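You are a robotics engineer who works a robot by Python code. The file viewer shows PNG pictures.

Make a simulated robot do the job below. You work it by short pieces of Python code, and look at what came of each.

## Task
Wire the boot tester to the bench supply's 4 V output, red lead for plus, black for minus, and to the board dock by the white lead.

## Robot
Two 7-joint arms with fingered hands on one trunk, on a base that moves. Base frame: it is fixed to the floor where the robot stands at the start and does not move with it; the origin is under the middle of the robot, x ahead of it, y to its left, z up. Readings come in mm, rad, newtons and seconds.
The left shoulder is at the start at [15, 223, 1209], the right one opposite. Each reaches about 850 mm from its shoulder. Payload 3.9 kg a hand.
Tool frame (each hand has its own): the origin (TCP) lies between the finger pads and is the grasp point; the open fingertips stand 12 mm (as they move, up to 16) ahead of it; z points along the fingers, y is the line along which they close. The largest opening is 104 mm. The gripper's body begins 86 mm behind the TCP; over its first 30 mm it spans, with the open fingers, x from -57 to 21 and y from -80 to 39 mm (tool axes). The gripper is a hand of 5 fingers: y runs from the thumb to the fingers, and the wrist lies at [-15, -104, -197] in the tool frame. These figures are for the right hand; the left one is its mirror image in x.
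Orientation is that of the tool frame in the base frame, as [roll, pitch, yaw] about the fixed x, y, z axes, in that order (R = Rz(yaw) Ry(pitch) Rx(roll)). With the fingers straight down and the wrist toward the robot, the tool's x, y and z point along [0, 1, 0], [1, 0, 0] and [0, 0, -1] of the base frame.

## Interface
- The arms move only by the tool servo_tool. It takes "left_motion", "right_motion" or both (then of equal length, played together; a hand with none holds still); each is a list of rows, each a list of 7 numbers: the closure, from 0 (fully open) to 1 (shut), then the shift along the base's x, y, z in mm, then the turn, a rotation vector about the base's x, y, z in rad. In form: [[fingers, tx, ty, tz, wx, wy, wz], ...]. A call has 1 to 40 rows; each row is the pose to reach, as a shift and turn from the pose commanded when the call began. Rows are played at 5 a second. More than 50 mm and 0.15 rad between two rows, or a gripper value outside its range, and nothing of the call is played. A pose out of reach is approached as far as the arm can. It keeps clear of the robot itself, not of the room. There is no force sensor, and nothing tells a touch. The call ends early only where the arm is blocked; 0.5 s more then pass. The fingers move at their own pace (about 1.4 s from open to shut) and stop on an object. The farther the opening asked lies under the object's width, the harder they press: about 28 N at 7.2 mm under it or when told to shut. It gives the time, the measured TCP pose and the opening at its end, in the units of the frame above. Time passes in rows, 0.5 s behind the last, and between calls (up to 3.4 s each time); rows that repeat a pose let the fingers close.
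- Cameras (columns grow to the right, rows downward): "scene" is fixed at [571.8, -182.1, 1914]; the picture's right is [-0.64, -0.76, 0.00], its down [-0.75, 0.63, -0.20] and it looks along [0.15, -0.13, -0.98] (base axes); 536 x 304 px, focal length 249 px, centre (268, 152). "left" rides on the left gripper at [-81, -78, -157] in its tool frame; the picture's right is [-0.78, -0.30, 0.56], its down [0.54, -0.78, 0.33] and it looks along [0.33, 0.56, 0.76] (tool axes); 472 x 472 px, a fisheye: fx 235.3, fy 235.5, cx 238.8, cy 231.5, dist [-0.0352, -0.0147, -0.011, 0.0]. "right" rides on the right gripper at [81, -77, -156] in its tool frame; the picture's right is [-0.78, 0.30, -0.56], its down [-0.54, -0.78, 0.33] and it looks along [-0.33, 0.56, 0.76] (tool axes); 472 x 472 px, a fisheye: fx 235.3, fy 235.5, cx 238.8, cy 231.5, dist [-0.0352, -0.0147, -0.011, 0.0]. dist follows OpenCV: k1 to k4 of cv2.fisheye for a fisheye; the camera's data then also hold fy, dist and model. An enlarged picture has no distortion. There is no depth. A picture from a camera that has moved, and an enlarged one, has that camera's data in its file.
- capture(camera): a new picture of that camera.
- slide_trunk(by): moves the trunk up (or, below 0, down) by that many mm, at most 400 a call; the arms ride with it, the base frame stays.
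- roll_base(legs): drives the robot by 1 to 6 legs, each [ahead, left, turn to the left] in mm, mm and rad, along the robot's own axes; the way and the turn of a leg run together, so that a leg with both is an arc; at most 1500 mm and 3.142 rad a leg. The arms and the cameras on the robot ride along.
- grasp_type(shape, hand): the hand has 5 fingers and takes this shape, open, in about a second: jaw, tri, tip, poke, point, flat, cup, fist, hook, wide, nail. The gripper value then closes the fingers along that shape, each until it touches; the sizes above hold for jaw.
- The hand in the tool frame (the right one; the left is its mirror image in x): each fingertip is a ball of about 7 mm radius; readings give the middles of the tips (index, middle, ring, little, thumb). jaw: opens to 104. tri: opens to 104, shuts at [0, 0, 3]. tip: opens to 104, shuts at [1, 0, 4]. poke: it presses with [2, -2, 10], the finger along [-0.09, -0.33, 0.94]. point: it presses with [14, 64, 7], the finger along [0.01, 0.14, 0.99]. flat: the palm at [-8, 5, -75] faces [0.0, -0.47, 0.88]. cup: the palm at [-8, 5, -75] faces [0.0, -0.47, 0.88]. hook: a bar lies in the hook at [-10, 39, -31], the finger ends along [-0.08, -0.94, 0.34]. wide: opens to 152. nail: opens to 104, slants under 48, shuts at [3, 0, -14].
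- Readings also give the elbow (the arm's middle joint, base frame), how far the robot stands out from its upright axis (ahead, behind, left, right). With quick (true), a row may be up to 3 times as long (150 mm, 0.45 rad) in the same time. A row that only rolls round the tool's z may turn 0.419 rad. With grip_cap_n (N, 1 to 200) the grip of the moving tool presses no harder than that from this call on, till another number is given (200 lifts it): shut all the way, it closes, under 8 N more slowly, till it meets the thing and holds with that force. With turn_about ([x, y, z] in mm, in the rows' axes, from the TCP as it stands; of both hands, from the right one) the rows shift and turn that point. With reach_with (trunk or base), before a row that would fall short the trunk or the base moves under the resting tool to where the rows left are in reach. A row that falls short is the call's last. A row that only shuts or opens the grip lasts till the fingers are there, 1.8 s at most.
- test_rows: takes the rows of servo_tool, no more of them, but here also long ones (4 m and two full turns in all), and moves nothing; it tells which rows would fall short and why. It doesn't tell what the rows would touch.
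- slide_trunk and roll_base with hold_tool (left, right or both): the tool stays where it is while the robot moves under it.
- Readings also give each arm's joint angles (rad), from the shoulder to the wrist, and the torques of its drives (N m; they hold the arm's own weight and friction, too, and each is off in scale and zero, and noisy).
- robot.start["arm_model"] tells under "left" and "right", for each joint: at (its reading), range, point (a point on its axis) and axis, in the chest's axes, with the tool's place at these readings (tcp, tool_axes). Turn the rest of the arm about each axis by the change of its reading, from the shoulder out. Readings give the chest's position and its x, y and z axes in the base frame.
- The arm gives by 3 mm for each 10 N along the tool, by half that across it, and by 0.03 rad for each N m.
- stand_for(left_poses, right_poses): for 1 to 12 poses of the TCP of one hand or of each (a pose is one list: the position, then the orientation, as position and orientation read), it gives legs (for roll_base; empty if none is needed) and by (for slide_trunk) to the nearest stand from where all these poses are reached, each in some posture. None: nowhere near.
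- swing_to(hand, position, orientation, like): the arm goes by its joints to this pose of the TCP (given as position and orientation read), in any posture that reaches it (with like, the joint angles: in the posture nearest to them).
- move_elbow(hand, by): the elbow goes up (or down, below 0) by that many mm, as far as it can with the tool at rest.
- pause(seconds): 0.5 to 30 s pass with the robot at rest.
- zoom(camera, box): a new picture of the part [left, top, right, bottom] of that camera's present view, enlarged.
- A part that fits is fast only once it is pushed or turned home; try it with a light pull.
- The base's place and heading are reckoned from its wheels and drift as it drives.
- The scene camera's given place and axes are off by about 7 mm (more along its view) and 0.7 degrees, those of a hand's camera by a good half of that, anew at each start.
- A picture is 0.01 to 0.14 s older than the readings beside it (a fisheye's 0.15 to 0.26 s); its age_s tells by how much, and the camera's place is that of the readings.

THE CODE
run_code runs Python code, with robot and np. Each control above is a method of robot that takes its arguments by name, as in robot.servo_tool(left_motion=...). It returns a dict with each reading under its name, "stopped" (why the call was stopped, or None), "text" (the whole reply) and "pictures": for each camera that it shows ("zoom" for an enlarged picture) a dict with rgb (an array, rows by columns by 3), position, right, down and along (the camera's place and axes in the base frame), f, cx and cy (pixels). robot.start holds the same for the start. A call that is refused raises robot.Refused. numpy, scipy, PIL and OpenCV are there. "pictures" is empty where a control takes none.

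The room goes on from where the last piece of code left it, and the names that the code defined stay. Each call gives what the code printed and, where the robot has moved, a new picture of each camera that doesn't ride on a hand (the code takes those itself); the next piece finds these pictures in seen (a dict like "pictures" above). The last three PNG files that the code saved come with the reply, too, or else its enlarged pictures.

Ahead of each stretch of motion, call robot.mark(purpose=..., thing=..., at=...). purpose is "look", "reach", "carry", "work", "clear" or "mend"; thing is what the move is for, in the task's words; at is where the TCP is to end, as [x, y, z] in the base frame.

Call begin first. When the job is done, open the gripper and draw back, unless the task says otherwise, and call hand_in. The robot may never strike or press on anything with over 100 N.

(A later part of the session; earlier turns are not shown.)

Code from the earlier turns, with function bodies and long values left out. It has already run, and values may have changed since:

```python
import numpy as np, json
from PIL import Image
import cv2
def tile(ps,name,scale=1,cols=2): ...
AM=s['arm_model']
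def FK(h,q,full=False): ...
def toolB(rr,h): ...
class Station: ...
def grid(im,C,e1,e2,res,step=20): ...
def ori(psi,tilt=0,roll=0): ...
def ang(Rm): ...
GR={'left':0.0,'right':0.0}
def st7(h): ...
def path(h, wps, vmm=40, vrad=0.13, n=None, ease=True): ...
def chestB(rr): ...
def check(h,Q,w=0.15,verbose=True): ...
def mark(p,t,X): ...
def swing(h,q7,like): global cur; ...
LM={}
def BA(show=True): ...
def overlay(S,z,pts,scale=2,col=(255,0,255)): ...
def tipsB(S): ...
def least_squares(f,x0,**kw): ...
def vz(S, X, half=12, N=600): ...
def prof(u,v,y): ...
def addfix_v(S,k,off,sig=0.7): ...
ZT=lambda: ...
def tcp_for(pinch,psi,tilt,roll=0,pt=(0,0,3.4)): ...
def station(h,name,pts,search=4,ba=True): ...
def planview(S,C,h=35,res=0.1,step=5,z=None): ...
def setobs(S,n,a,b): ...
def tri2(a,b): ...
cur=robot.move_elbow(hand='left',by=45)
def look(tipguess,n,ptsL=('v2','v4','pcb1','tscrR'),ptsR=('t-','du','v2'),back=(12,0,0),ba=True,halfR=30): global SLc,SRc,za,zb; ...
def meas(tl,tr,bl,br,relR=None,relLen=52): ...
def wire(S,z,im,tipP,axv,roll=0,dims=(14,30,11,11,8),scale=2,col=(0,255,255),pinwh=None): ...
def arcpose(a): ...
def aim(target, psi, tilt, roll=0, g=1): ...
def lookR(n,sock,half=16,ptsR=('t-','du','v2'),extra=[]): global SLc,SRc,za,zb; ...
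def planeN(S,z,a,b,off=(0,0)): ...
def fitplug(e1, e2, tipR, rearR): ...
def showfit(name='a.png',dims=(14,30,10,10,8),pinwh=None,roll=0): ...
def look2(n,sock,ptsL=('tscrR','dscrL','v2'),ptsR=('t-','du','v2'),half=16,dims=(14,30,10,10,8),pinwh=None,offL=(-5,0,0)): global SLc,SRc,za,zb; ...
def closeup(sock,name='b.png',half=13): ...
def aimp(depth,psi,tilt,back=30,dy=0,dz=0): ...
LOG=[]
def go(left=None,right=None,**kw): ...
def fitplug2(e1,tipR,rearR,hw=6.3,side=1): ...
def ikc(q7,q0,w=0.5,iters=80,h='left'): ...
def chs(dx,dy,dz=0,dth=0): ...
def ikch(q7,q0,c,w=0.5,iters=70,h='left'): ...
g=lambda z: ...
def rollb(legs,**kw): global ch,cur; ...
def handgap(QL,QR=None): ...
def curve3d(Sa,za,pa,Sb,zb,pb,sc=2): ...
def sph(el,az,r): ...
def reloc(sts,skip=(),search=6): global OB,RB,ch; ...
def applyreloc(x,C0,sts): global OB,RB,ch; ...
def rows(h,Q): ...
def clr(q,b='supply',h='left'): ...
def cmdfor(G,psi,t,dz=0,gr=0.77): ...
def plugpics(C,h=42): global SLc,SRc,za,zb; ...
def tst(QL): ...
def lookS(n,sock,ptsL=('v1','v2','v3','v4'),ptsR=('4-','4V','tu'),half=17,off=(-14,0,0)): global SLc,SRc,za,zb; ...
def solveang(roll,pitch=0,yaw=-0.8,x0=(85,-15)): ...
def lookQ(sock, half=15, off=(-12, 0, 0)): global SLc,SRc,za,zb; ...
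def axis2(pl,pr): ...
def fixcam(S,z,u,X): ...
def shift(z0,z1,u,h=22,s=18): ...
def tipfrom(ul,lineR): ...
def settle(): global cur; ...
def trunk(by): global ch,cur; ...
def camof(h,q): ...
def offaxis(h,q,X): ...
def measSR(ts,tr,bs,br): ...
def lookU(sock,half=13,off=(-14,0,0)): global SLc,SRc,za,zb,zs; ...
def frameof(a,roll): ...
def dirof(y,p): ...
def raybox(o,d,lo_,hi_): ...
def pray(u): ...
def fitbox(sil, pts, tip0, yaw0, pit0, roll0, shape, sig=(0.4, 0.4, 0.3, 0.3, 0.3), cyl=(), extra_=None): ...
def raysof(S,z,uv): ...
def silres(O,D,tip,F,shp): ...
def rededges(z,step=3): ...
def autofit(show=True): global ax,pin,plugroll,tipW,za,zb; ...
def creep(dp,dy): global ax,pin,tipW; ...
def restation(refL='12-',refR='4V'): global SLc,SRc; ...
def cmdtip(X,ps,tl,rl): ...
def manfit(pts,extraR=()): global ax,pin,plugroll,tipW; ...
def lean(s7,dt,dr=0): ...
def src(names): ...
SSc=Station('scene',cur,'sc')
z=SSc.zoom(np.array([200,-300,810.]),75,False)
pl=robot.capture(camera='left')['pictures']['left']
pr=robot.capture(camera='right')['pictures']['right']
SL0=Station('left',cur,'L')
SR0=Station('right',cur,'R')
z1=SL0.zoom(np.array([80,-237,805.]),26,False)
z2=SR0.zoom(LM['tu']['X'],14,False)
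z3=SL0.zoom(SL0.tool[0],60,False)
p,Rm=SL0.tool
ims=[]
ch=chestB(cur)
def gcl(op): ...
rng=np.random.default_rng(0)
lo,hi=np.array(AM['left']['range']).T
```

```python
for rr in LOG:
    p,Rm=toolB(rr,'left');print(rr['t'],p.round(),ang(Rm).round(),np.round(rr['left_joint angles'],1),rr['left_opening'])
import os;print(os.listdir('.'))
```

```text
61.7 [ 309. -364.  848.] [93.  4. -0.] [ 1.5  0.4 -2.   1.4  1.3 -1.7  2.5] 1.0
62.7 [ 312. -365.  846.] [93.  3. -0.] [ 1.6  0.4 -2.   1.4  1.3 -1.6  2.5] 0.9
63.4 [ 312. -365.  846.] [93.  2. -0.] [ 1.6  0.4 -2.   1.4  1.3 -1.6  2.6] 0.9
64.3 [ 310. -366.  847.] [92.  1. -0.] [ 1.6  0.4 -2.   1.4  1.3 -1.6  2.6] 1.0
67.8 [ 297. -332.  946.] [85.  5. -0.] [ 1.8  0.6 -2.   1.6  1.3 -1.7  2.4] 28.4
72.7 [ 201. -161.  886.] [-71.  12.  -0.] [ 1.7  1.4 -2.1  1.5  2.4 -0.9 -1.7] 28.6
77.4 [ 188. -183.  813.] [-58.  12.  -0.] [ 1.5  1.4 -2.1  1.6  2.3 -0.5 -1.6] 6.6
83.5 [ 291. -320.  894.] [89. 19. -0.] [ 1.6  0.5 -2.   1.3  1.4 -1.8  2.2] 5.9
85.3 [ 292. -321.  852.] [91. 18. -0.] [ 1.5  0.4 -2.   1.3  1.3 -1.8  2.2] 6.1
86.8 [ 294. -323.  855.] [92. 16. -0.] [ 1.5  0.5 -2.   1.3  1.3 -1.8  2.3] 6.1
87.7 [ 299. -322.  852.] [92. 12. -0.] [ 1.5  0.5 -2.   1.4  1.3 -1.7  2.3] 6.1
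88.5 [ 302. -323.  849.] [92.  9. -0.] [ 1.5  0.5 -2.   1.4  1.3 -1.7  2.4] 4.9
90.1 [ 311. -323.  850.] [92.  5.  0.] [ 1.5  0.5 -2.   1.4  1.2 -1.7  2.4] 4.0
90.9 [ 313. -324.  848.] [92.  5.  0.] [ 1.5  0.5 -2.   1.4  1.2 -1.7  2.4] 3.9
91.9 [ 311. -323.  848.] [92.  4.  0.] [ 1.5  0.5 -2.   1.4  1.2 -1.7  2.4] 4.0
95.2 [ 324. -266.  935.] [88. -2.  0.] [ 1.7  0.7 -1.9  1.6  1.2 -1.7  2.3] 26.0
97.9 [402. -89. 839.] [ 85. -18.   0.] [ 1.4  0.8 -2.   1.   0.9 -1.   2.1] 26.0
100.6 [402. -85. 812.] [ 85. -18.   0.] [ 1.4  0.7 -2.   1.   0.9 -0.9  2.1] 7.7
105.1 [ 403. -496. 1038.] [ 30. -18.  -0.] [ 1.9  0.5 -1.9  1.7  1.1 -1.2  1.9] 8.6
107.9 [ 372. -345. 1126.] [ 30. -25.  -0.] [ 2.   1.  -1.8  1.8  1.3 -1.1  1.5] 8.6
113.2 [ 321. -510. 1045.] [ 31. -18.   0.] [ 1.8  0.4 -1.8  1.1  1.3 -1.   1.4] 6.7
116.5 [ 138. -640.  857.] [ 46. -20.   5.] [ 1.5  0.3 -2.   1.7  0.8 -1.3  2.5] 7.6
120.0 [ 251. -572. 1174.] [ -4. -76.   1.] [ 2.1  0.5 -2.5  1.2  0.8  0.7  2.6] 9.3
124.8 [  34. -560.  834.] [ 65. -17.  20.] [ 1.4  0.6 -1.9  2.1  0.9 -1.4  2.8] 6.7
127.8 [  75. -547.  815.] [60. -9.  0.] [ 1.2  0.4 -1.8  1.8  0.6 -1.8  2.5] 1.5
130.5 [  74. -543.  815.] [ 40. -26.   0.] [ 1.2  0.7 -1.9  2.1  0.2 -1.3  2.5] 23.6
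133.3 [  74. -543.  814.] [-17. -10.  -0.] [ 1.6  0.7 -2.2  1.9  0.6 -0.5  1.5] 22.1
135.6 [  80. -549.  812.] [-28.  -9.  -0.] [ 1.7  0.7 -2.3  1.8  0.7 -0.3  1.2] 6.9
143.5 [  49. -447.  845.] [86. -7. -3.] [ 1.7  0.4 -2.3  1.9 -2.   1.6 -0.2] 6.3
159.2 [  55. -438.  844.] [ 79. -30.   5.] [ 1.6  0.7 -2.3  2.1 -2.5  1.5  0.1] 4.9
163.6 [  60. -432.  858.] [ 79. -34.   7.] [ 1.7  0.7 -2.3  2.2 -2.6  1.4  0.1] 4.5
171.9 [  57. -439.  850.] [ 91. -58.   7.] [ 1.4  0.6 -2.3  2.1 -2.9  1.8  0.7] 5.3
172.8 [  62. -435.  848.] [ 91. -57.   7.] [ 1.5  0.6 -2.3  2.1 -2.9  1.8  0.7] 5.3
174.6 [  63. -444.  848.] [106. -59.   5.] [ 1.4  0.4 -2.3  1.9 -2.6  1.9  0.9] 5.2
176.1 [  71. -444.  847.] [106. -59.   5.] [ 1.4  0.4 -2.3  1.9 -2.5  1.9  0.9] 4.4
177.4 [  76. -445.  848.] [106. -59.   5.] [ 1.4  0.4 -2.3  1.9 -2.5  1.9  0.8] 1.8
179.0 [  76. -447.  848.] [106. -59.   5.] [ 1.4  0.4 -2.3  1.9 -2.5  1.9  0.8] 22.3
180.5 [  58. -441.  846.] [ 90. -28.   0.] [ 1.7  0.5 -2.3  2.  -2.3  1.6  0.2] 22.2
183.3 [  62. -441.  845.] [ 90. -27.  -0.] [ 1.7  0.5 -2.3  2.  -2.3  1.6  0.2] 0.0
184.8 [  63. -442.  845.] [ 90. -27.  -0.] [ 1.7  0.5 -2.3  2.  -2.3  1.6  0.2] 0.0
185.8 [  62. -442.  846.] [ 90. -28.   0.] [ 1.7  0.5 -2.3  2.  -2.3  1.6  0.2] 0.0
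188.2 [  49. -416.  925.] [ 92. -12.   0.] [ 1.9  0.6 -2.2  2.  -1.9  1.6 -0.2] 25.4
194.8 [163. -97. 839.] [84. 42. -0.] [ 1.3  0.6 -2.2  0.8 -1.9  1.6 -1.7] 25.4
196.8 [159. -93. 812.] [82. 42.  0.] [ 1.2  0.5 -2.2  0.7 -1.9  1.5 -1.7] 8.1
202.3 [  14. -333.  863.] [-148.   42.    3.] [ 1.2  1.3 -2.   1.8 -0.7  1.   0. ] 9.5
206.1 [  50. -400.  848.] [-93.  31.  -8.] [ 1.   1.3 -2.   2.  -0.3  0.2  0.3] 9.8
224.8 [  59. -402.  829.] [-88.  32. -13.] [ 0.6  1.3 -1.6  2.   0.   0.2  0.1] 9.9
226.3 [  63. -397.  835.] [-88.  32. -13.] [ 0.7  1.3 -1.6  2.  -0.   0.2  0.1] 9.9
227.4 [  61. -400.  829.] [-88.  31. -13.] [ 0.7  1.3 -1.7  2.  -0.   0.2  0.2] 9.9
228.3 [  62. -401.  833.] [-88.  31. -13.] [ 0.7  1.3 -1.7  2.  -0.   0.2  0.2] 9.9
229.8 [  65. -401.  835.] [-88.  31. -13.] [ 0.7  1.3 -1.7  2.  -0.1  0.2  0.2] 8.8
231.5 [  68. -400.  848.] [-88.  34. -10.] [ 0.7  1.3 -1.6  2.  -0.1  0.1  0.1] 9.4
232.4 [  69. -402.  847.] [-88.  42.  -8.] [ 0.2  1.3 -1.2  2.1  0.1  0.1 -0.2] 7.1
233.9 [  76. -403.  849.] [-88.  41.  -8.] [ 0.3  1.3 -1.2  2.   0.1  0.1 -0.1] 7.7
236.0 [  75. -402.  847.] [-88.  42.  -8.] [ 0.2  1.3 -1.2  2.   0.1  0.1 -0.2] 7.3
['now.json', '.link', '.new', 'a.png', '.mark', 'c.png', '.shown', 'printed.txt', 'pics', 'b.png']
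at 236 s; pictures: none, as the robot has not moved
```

```python
s0=st7('left');q0=np.array(cur['left_joint angles'])
Rm=ori(*s0[3:6])
w1=np.r_[s0[:6],0.8]
w2=np.r_[s0[:3]-Rm[:,2]*30,s0[3:6],0.76]
w3=np.r_[s0[:3]+[-50,12,62],-82,46,-8,0.62]
print(w2,w3)
Q1=np.vstack([w1,path('left',[w1,w2,w3])[1:]]);qa=check('left',Q1,0.0);print(tst(Q1))
# targets in branch 1
hover=np.array([78,-212,872,-92,17,0,0.52])
for like in([0.0,1.0,-0.22,1.5,1.69,-1.22,-1.91],[0.5,1.28,-1.0,1.5,2.1,-0.9,-2.0]):
    qb,e,el=ikc(hover,like,w=0.0);print(qb,e,el)
    for u in np.linspace(0,1,9):
        q=qa+(qb-qa)*u;p,R_=FK('left',q);P=ch[0]+ch[1]@p;a=ang(ch[1]@R_);q7=np.r_[P,a,0.6];print('  ',q7[:6].round(),clr(q7,'supply'),clr(q7,'table'))
for t in(-15,-5,5,12):
    print('dock',t,ikc([312,-528,845,90,t,0,1],[1.19,0.03,-1.62,0.62,0.94,-1.76,2.02]),'tester',ikc([308,-414,848,90,t,0,1],[1.19,0.03,-1.62,0.62,0.94,-1.76,2.02]))
```

```text
[  56.35 -396.34  869.05  -88.01   42.     -8.      0.76] [  26.52 -386.75  908.97  -82.     46.     -8.      0.62]
left 6 rows ikerr 0.0 q [-0.94  1.29 -0.    2.32  0.29  0.02 -0.53] elbow [-324. -123. 1199.] {'table': (36, 'ttip', 0), 'supply': (10, 'lPIP', 1), 'lwall': (55, 'elbow', 3)}
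every row is in reach
[-0.12  1.13 -0.09  1.62  1.82 -1.25 -1.92] 0.0 [-257. -134. 1126.]
   [  27. -387.  909.  -82.   46.   -8.]  61 itip    96 ttip  
   [  51. -326.  882.  -75.   45.    1.]  34 itip    71 itip  
   [  63. -273.  860.  -71.   42.    9.]  12 lPIP    46 itip  
   [  66. -230.  844.  -69.   38.   16.]   5 lPIP    27 itip  
   [  65. -202.  834.  -70.   32.   19.]  25 rPIP    15 itip  
   [  63. -188.  830.  -74.   25.   19.]  38 mPIP    11 itip  
   [  63. -187.  834.  -79.   19.   16.]  40 mPIP    16 itip  
   [  68. -196.  847.  -85.   16.    9.]  32 rPIP    33 itip  
   [  78. -212.  872.  -92.   17.   -0.]  19 rPIP    62 itip  
[ 0.45  1.42 -0.97  1.62  2.21 -0.93 -2.09] 0.0 [-225. -104. 1215.]
   [  27. -387.  909.  -82.   46.   -8.]  61 itip    96 ttip  
   [  43. -347.  877.  -78.   43.   -1.]  42 lPIP    68 ttip  
   [  51. -310.  850.  -76.   38.    6.]  24 lPIP    37 itip  
   [  54. -278.  830.  -77.   33.   11.]  14 lPIP    15 itip  
   [  54. -252.  818.  -79.   27.   14.]   9 lPIP     1 itip  
   [  54. -233.  816.  -83.   22.   14.]   7 lPIP     0 itip  
   [  56. -221.  824.  -86.   17.   12.]  13 lPIP     8 itip  
   [  64. -215.  843.  -89.   15.    7.]  18 rPIP    29 itip  
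   [  78. -212.  872.  -92.   17.   -0.]  19 rPIP    62 itip  
dock -15 (array([ 0.62, -0.21, -0.63,  1.04, -0.49, -1.77,  2.08]), np.float64(0.0), array([ -17., -484., 1022.])) tester (array([ 0.5 , -0.1 , -0.35,  1.27, -0.61, -1.67,  1.8 ]), np.float64(0.0), array([ -49., -446.,  993.]))
dock -5 (array([ 0.99, -0.08, -1.28,  0.85,  0.4 , -1.82,  2.34]), np.float64(0.0), array([  54., -438., 1097.])) tester (array([ 0.98,  0.23, -1.28,  1.11,  0.45, -1.8 ,  2.28]), np.float64(0.0), array([  38., -338., 1095.]))
dock 5 (array([ 1.12, -0.21, -1.46,  0.51,  0.7 , -1.74,  2.2 ]), np.float64(0.0), array([  70., -478., 1134.])) tester (array([ 1.17,  0.15, -1.59,  0.88,  0.85, -1.73,  2.23]), np.float64(0.0), array([  70., -360., 1142.]))
dock 12 (array([ 1.15, -0.37, -1.36,  0.1 ,  0.63, -1.67,  1.97]), np.float64(21.1), array([  64., -530., 1153.])) tester (array([ 1.18,  0.05, -1.6 ,  0.65,  0.9 , -1.74,  2.06]), np.float64(0.0), array([  78., -394., 1146.]))
at 236 s; pictures: scene
```

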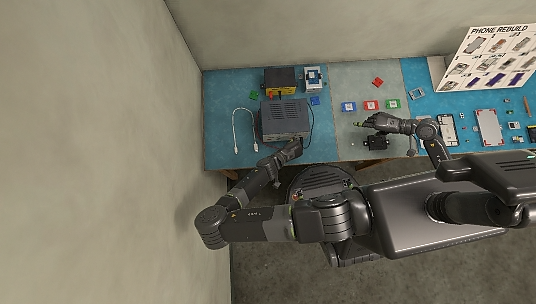

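```python
s0=st7('left')
w1=np.r_[s0[:6],0.82]
w2=np.r_[s0[:3]+[-11,1,30],s0[3:6],0.78]
w3=np.r_[s0[:3]+[-36,22,85],-86,42,-4,0.6]
GR['left']=0.82
Q1=np.vstack([w1,path('left',[w2,w3])]);GR['left']=1.0
check('left',Q1,0.0);print(Q1.round(2))
mark('clear','red lead',w3)
go(left=Q1,grip_cap_n=10)
```

```text
left 6 rows ikerr 32.8 q [-0.82  0.94  0.3   2.38 -1.79  0.66  1.52] elbow [-380. -176. 1127.] {'table': (36, 'ttip', 0), 'supply': (10, 'lPIP', 0), 'lwall': (48, 'elbow', 4)}
[[  76.52 -398.75  846.97  -88.01   42.     -8.      0.82]
 [  72.17 -398.55  859.42  -88.01   42.     -8.      0.81]
 [  63.22 -397.2   882.62  -87.99   42.     -7.95    0.77]
 [  51.98 -389.65  908.52  -87.29   42.     -6.56    0.7 ]
 [  43.95 -380.94  925.26  -86.42   42.     -4.83    0.63]
 [  40.52 -376.75  931.97  -86.     42.     -4.      0.6 ]]
left at [  38.83 -378.38  933.1 ] ang [-85.81  41.96  -4.08] err [-1.69 -1.63  1.13] open 41.3 q [-0.35  1.67 -0.58  2.37  1.74  0.13 -1.73] elb [-237.  -99. 1284.]
right at [  98.07 -715.05  891.1 ] ang [ 66.25  -0.19 -22.15] err [-1.93 -0.05 -0.9 ] open 103.9 q [-0.32  0.36 -0.09  2.23 -2.11  1.07  2.33] elb [-229. -994.  967.]
t 239.8 stopped None chest [-236.24 -654.75 1265.5 ] tipsL [[-0.1, 27.7, 3.7], [0.1, -28.8, 3.4]]
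tau [5.55, 10.15, 3.8, 1.28, 0.04, 0.31, 0.0]
at 240 s; pictures: scene
```

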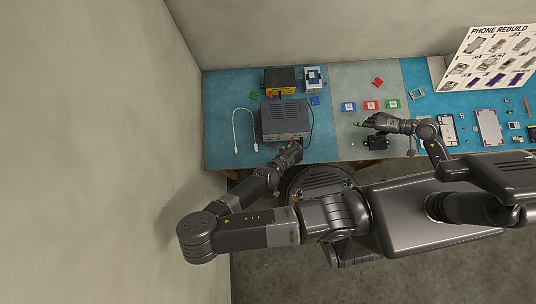

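```python
ch=chestB(cur)
SL1=station('left','Lw0',['12+','12-','4V','12V','v3'],4,False);BA(2)
z1=SL1.zoom(np.array([85,-237,805.]),24,False);z2=SL1.zoom(np.array([90,-410,842.]),45,False)
SSc=Station('scene',cur,'sc');z3=SSc.zoom(np.array([85,-250,805.]),45,False);z4=SL1.zoom(np.array([110,-250,805.]),70,False)
tile([g(z1),g(z2),g(z4),g(z3)],'a.png',2)
Image.fromarray(g({'rgb':planview(SL1,np.array([90,-237,809.]),40,0.1,5,z1)})).save('b.png')
Image.fromarray(g({'rgb':planview(SSc,np.array([90,-237,809.]),40,0.1,5,z3)})).save('c.png')
```

```text
Lw0 matched ['v1', 'v3', 'scA', '12+', '12-', '4-', '4V', '12V', 'cBL', '4Vb']
cost 306.9
left [ 0.08  1.49 -8.17  5.11 -0.87 -1.16]
right [ -0.85   1.33 -11.6   -4.22  -4.61   2.19]
scene [-4.95 -1.55 -2.35  2.7   2.21 19.23]
R43 [-0.05 -0.06  0.3  -0.28 -0.27 -0.18] {'v1': 0.3} 7
Lw0 [ 0.2   0.33  0.44 -0.03 -0.6  -0.33] {'v1': 0.3, 'scA': 0.3, 'cBL': 3.2} 10
{'t+': [328.9, -325.9, 841.5], 't-': [328.3, -367.8, 841.6], 'tu': [327.2, -414.6, 841.7], 'du': [325.3, -527.8, 841.9], '4+': [101.5, -401.7, 842.0], '4-': [101.0, -443.4, 842.0], 'v1': [232.3, -303.0, 924.8], 'v2': [231.0, -442.9, 924.9], 'scA': [406.0, -217.0, 800.2], 'chip': [368.5, -596.3, 800.4], 'tscrL': [379.4, -289.8, 806.1]}
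at 240 s; pictures: b.png, c.png
```

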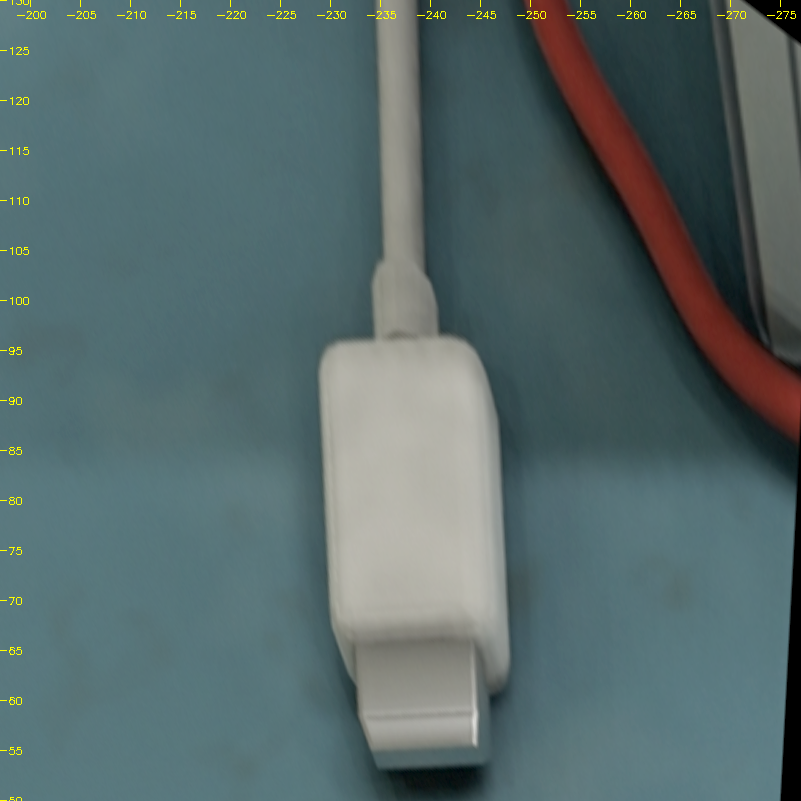

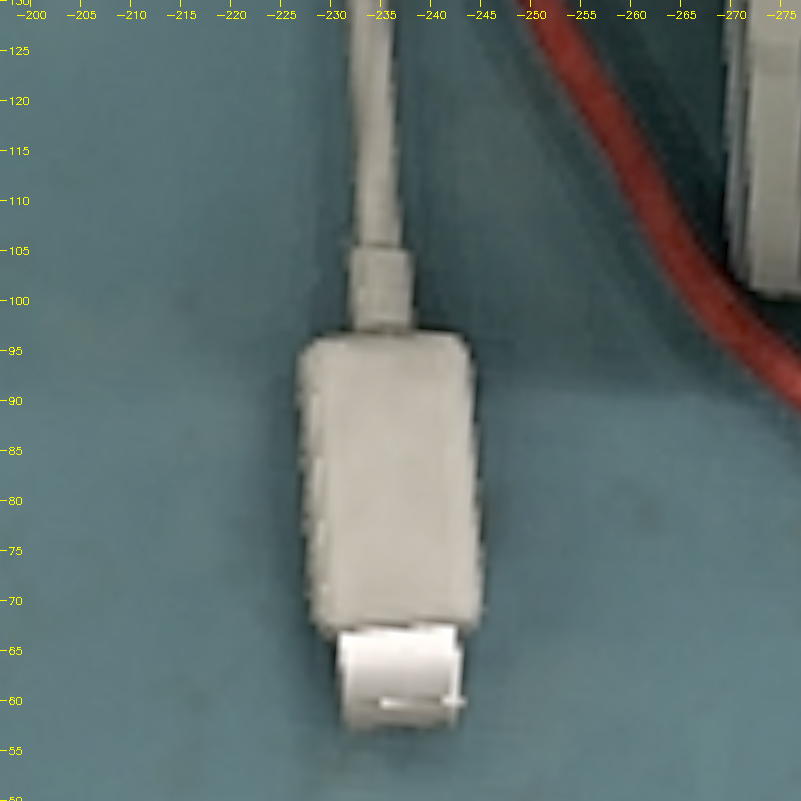

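View a.png

```text
The path a.png is not an absolute path, it should start with `/`. Maybe you meant /a.png?
```

```python
SL1.obs.pop('cBL',None)
tile([g(z1),g(z2),g(z4),g(z3)],'a.png',1.6)
qa=np.array(cur['left_joint angles'])
hover=np.array([74,-214,868,-91,17,0,0.56])
qb,e,el=ikc(hover,[0.1,1.3,-0.4,1.62,1.9,-1.1,-1.95],w=0.0);print(qb,e,el)
for u in np.linspace(0,1,9):
    q=qa+(qb-qa)*u;p,R_=FK('left',q);P=ch[0]+ch[1]@p;a=ang(ch[1]@R_);q7=np.r_[P,a,0.6];print('  ',q7[:6].round(),clr(q7,'supply'),clr(q7,'table'))
QL=path('left',[[58,-280,915,-82,34,8,0.58],hover]);qj=qa.copy()
for q in QL:
    qj,e,el=ikc(q,qj,w=0.0,iters=20);print(q.round(),qj,el,clr(q))
print(tst(QL))
```

```text
[-0.03  1.32 -0.37  1.65  2.03 -1.03 -1.98] 0.0 [-248. -112. 1176.]
   [  37. -380.  933.  -86.   42.   -4.]  53 itip   122 ttip  
   [  47. -353.  912.  -86.   39.   -0.]  42 itip   102 itip  
   [  57. -326.  896.  -87.   36.    3.]  32 rPIP    84 itip  
   [  64. -300.  883.  -88.   33.    5.]  18 lPIP    70 itip  
   [  70. -277.  874.  -88.   30.    6.]   4 lPIP    61 itip  
   [  73. -256.  868.  -89.   26.    6.]  -4 lPIP    55 itip  
   [  75. -239.  865.  -89.   23.    5.]  -2 lPIP    52 itip  
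   [  75. -225.  865.  -90.   20.    3.]   8 rPIP    53 itip  
   [  74. -214.  868.  -91.   17.    0.]  19 rPIP    58 itip  
[  43. -362.  931.  -85.   41.   -1.    1.] [-0.38  1.71 -0.54  2.36  1.86  0.13 -1.82] [-236. -100. 1291.]  46 itip  
[  48. -333.  928.  -83.   40.    3.    1.] [-0.46  1.8  -0.46  2.33  2.03  0.15 -1.92] [-219. -103. 1317.]  40 itip  
[  54. -300.  921.  -82.   36.    7.    1.] [-0.46  1.86 -0.43  2.27  2.07  0.09 -1.89] [-210. -106. 1332.]  34 itip  
[  61. -267.  910.  -82.   32.    8.    1.] [-0.25  1.75 -0.54  2.15  2.04 -0.17 -1.85] [-236. -102. 1308.]  27 itip  
[  67. -241.  895.  -85.   26.    6.    1.] [-0.04  1.63 -0.63  1.98  2.13 -0.46 -1.95] [-249. -100. 1271.]  13 rPIP  
[  71. -225.  881.  -88.   21.    4.    1.] [ 0.01  1.51 -0.58  1.81  2.14 -0.72 -2.  ] [-248. -101. 1233.]  10 rPIP  
[  73. -217.  872.  -90.   18.    1.    1.] [ 0.06  1.41 -0.56  1.7   2.12 -0.9  -2.01] [-243. -105. 1205.]  16 rPIP  
[  74. -214.  868.  -91.   17.    0.    1.] [ 0.09  1.38 -0.56  1.65  2.11 -0.97 -2.02] [-240. -107. 1193.]  19 rPIP  
every row is in reach
at 240 s; pictures: scene, a.png
```

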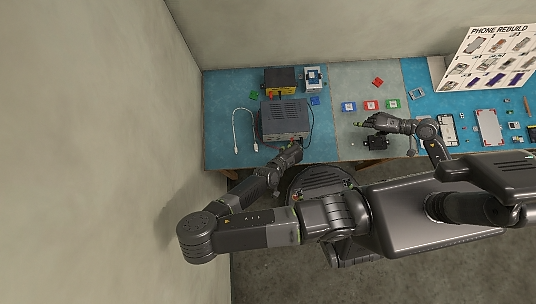

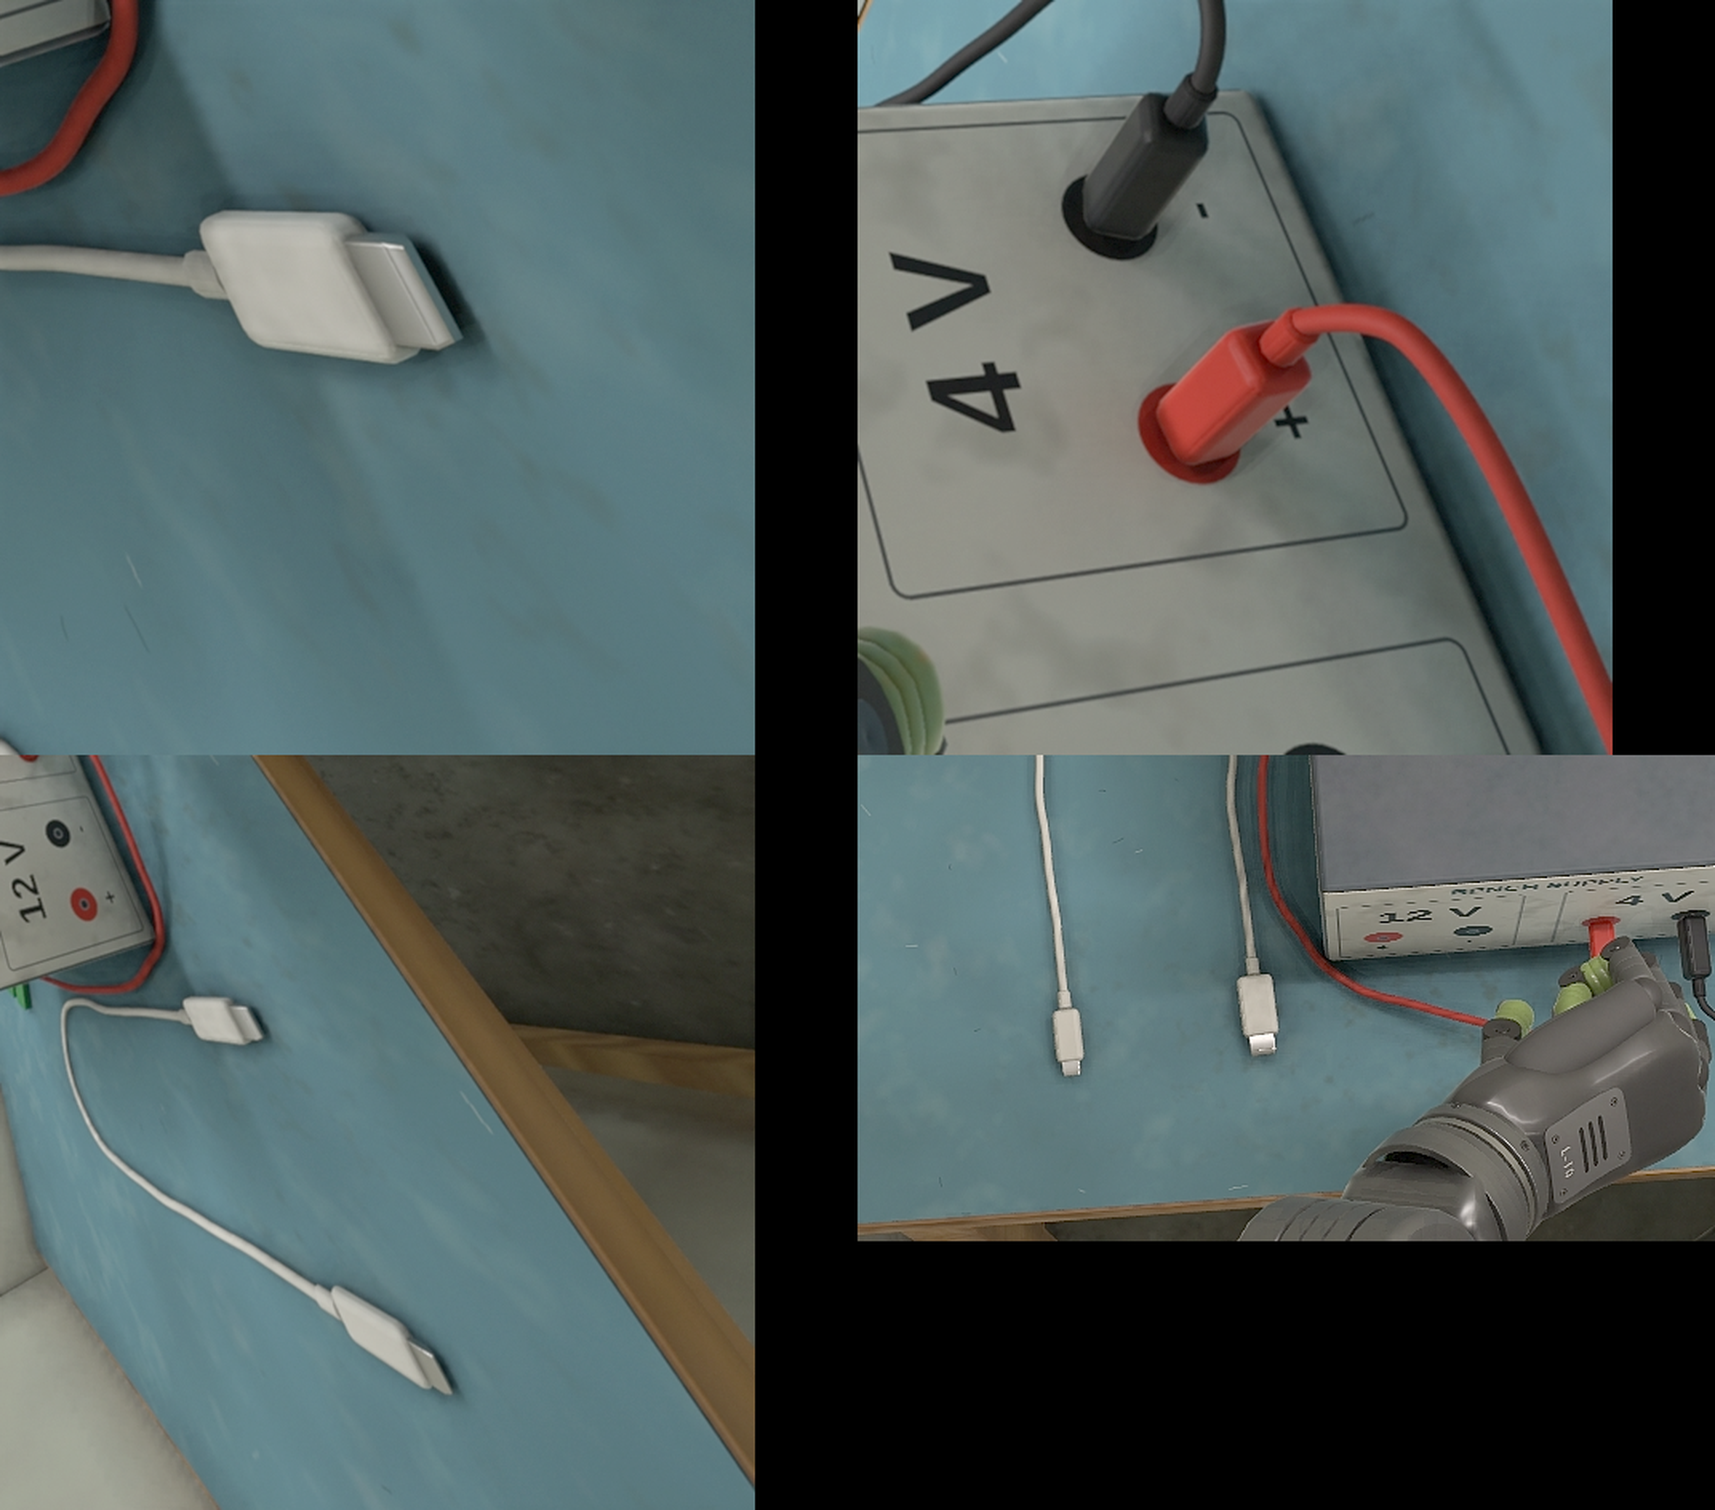

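```python
qa=np.array(cur['left_joint angles'])
hover=np.array([56,-208,878,-92,18,0,0.6])
qb,e,el=ikc(hover,[0.1,1.3,-0.4,1.62,1.9,-1.1,-1.95],w=0.0);print(qb,e,el)
mn=1e9
for u in np.linspace(0,1,13):
    q=qa+(qb-qa)*u;p,R_=FK('left',q);P=ch[0]+ch[1]@p;a=ang(ch[1]@R_);q7=np.r_[P,a,0.6];mn=min(mn,int(clr(q7).split()[0]));print('  ',q7[:6].round(),clr(q7,'supply'),clr(q7,'table'))
if mn>=13:
    mark('reach','white lead USB-A plug',hover)
    swing('left',hover,qb)
```

```text
[-0.18  1.43 -0.31  1.69  2.17 -0.95 -2.09] 0.0 [-255. -105. 1212.]
   [  37. -380.  933.  -86.   42.   -4.]  53 itip   122 ttip  
   [  42. -361.  918.  -86.   40.   -1.]  48 itip   109 ttip  
   [  46. -343.  906.  -87.   38.    1.]  44 itip    95 itip  
   [  50. -325.  895.  -87.   36.    3.]  38 rPIP    84 itip  
   [  53. -307.  886.  -88.   33.    5.]  30 lPIP    74 itip  
   [  55. -291.  880.  -88.   31.    6.]  21 lPIP    67 itip  
   [  57. -275.  875.  -89.   29.    6.]  15 lPIP    61 itip  
   [  58. -261.  871.  -89.   27.    7.]  11 lPIP    58 itip  
   [  58. -248.  870.  -90.   24.    6.]   9 lPIP    56 itip  
   [  58. -236.  870.  -90.   22.    5.]   9 lPIP    57 itip  
   [  58. -225.  871.  -91.   21.    4.]  16 lPIP    59 itip  
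   [  57. -216.  874.  -91.   19.    2.]  25 lPIP    62 itip  
   [  56. -208.  878.  -92.   18.    0.]  34 rPIP    68 itip
at 240 s; pictures: none, as the robot has not moved
```

```python
hover=np.array([46,-202,878,-92,18,0,0.6])
qb,e,el=ikc(hover,[0.1,1.3,-0.4,1.62,1.9,-1.1,-1.95],w=0.0);print(qb,e,el)
mn=1e9
for u in np.linspace(0,1,25):
    q=qa+(qb-qa)*u;p,R_=FK('left',q);P=ch[0]+ch[1]@p;a=ang(ch[1]@R_);q7=np.r_[P,a,0.6];mn=min(mn,int(clr(q7).split()[0]))
print(mn)
if mn>=14:
    mark('reach','white lead USB-A plug',hover)
    swing('left',hover,qb)
    SL2=station('left','Lw1',['12+','12-','12V','v3','green'],4,False);SL2.obs.pop('cBL',None);BA(2)
    z5=SL2.zoom(np.array([82,-237,805.]),30,False)
    tile([g({'rgb':overlay(SL1,z1,[])}),g({'rgb':overlay(SL2,z5,[])})],'a.png',1)
    Image.fromarray(g({'rgb':planview(SL2,np.array([90,-237,809.]),40,0.1,5,z5)})).save('b.png')
```

```text
[-0.27  1.49 -0.29  1.7   2.26 -0.91 -2.17] 0.0 [-255. -102. 1230.]
17
left at [  46.8  -203.18  878.3 ] ang [-92.08  18.16   0.14] err [ 0.8  -1.18  0.3 ] open 41.3 q [-0.26  1.49 -0.31  1.7   2.27 -0.9  -2.18] elb [-254. -104. 1235.]
right at [  98.16 -714.99  891.1 ] ang [ 66.25  -0.19 -22.15] err [-1.84  0.01 -0.9 ] open 103.9 q [-0.32  0.36 -0.09  2.23 -2.1   1.07  2.32] elb [-229. -995.  972.]
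t 241.9 stopped None chest [-236.72 -652.75 1268.7 ] tipsL [[-0.1, 27.7, 3.7], [0.1, -28.8, 3.4]]
Lw1 matched ['tscrL', 'scA', 'scC', 'scE']
cost 288.7
left [ 0.12  1.53 -8.13  5.05 -1.   -1.03]
right [ -0.95   1.37 -11.58  -4.12  -4.35   2.17]
scene [-5.21 -1.86 -2.46  2.41  2.46 19.14]
Lw0 [ 0.2   0.25  0.47 -0.42 -0.47 -0.64] {} 9
Lw1 [-0.11  0.07 -0.11 -0.35 -0.38  0.04] {} 4
{'t+': [328.9, -325.9, 841.6], 't-': [328.3, -367.8, 841.6], 'tu': [327.3, -414.6, 841.7], 'du': [325.3, -527.8, 841.9], '4+': [101.6, -401.6, 841.9], '4-': [101.1, -443.3, 841.9], 'v1': [232.3, -303.0, 924.8], 'v2': [231.0, -442.9, 924.9], 'scA': [406.0, -217.0, 800.1], 'chip': [368.5, -596.3, 800.4], 'tscrL': [379.5, -289.8, 806.2]}
at 242 s; pictures: scene, a.png, b.png
```

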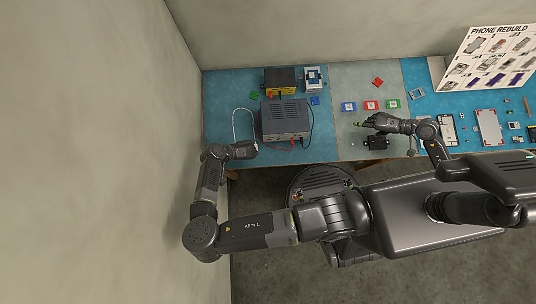

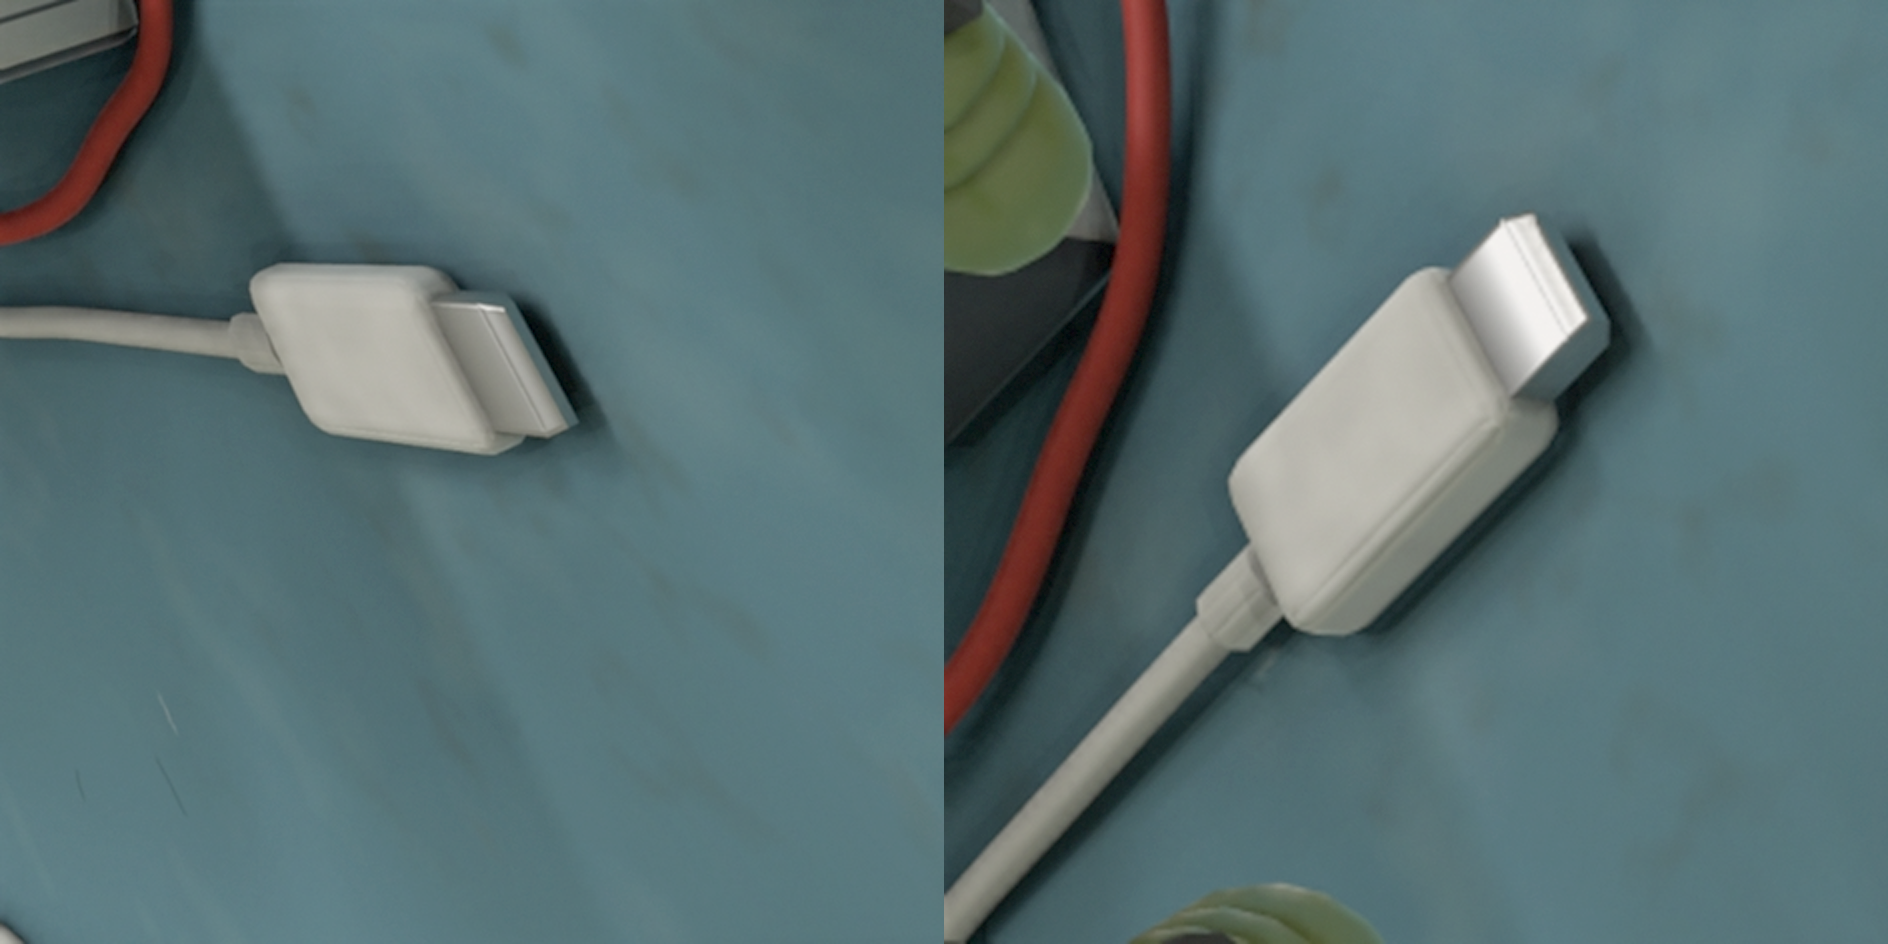

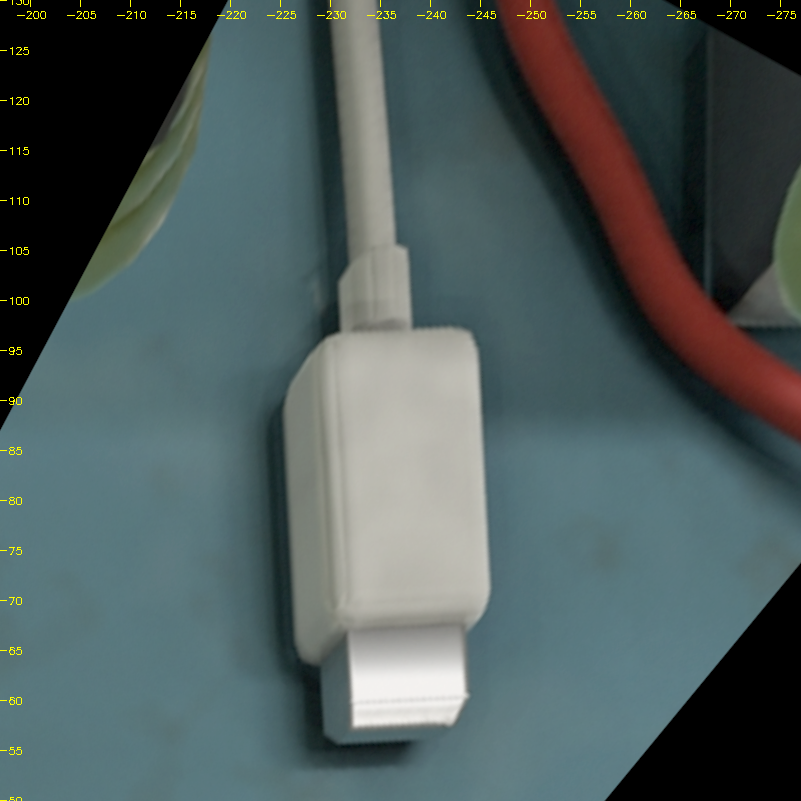

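```python
def T2(a,b,Sa=SL1,za_=z1,Sb=SL2,zb_=z5): return tri2((Sa,za_,np.array(a)/2),(Sb,zb_,(np.array(b)-[944,0])/2))
for n,a,b in(('taperR',(484,309),(1503,221)),('tipR',(504,309),(1534,214)),('tipL',(565,429),(1588,318)),('taperL',(548,436),(1565,343)),('baseL',(500,433),(1511,397)),('baseR',(433,301),(1449,276))):
    print(n,T2(a,b))
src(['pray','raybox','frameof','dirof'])
SLc,za,SRc,zb=SL1,z1,SL2,z5;sk=np.array([0,0,0.])
sil=[(300,264),(360,264),(415,265),(250,285),(340,437),(400,445),(470,453),(290,375),(305,410),(1380,305),(1320,368),(1260,432),(1228,490),(1400,592),(1460,534),(1520,476),(1330,634),(1557,415),(1435,268)]
x=fitbox(sil,[((534,372),0),((1571,275),0)],[58,-238,805],181,0,0,np.array([10,39,8.2,4,1.8]),sig=(1,1,1,1,0.8),cyl=[((100,306),2.1),((100,339),2.1),((1100,712),2.1),((1100,779),2.1)])
# sockets
for S,n in((SR0,'tu'),):
    zs=S.zoom(LM[n]['X'],6,False);Image.fromarray(g({'rgb':grid(S.rect(LM[n]['X'],(0,-1,0),(0,0,-1),12,8,0.025,zs),LM[n]['X'],(0,-1,0),(0,0,-1),0.025,1)})).save('b.png')
```

```text
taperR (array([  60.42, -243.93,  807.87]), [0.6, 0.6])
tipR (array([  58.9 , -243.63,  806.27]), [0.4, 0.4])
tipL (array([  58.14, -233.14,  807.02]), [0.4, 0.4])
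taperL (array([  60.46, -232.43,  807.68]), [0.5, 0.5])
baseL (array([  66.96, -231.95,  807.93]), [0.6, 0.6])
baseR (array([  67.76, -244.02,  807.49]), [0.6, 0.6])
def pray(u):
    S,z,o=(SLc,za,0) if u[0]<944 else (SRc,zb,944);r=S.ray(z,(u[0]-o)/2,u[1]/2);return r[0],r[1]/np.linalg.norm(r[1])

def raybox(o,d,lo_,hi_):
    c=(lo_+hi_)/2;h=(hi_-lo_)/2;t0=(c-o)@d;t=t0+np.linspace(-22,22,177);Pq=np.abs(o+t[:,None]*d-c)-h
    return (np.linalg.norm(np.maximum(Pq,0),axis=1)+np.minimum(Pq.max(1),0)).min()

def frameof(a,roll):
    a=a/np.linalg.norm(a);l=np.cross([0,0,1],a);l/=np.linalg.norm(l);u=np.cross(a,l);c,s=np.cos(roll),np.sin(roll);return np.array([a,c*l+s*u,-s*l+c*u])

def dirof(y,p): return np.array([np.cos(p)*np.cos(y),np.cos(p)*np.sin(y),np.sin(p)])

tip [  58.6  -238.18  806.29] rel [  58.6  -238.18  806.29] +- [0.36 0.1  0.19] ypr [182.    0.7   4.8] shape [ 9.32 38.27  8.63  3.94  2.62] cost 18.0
at 242 s; pictures: b.png
```

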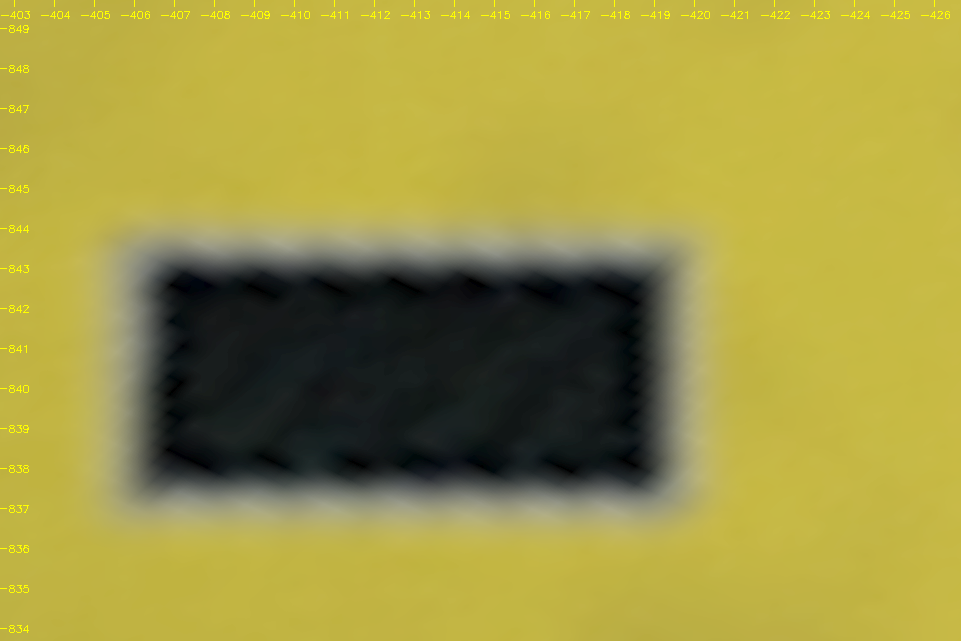

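```python
pk=np.r_[tcp_for([88.6,-223.5,810.2],-94,16,0,(0,-0.5,3.6))-[0.5,-1.2,0.3],-94,16,0,0.5]
print(pk,clr(pk))
QL=path('left',[np.r_[pk[:3]+[-9,5,26],-93.5,16.5,0,0.5],pk],vmm=25);QL=np.vstack([QL,pk]);check('left',QL,0.0);print(tst(QL))
mark('reach','white lead USB-A plug',pk)
go(left=QL)
SL3=Station('left',cur,'x');p,Rm=SL3.tool
z6=SL3.zoom(p,48,False);z7=SL3.zoom(p+Rm@[15,30,-30],90,False)
tips=[np.r_[p+Rm@SL3.tips[i],7] for i in(0,4)];print(np.array(tips))
tile([g({'rgb':overlay(SL3,z6,tips)}),g({'rgb':overlay(SL3,z7,[])})],'a.png',1)
Image.fromarray(g({'rgb':planview(SL3,np.array([85,-230,809.]),40,0.1,5,z6)})).save('b.png')
SSc=Station('scene',cur,'sc');z3=SSc.zoom(np.array([100,-260,850.]),45,False);tile([g(z3)],'c.png',2.5,1)
```

```text
[  87.08 -222.73  813.36  -94.     16.      0.      0.5 ]   8 rPIP  
left 7 rows ikerr 0.0 q [ 0.11  1.12 -0.47  1.48  1.87 -1.12 -2.04] elbow [-226. -133. 1119.] {'table': (3, 'itip', 5), 'supply': (8, 'rPIP', 5), 'lwall': (50, 'elbow', 0)}
every row is in reach
left at [  86.24 -222.52  812.7 ] ang [-93.89  16.27   0.03] err [-0.84  0.2  -0.66] open 50.5 q [ 0.1   1.13 -0.47  1.48  1.89 -1.11 -2.05] elb [-225. -136. 1122.]
right at [  98.38 -714.96  891.1 ] ang [ 66.25  -0.19 -22.15] err [-1.62  0.04 -0.9 ] open 103.9 q [-0.32  0.36 -0.09  2.23 -2.11  1.07  2.32] elb [-229. -995.  972.]
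t 243.4 stopped None chest [-236.38 -652.87 1268.7 ] tipsL [[-0.1, 33.3, 3.8], [-0.4, -33.9, 2.7]]
tau [9.95, 12.4, 5.02, 0.34, 1.1, -0.35, -0.07]
[[  84.94 -255.81  809.01    7.  ]
 [  88.91 -188.73  810.02    7.  ]]
at 243 s; pictures: scene, a.png, b.png, c.png
```

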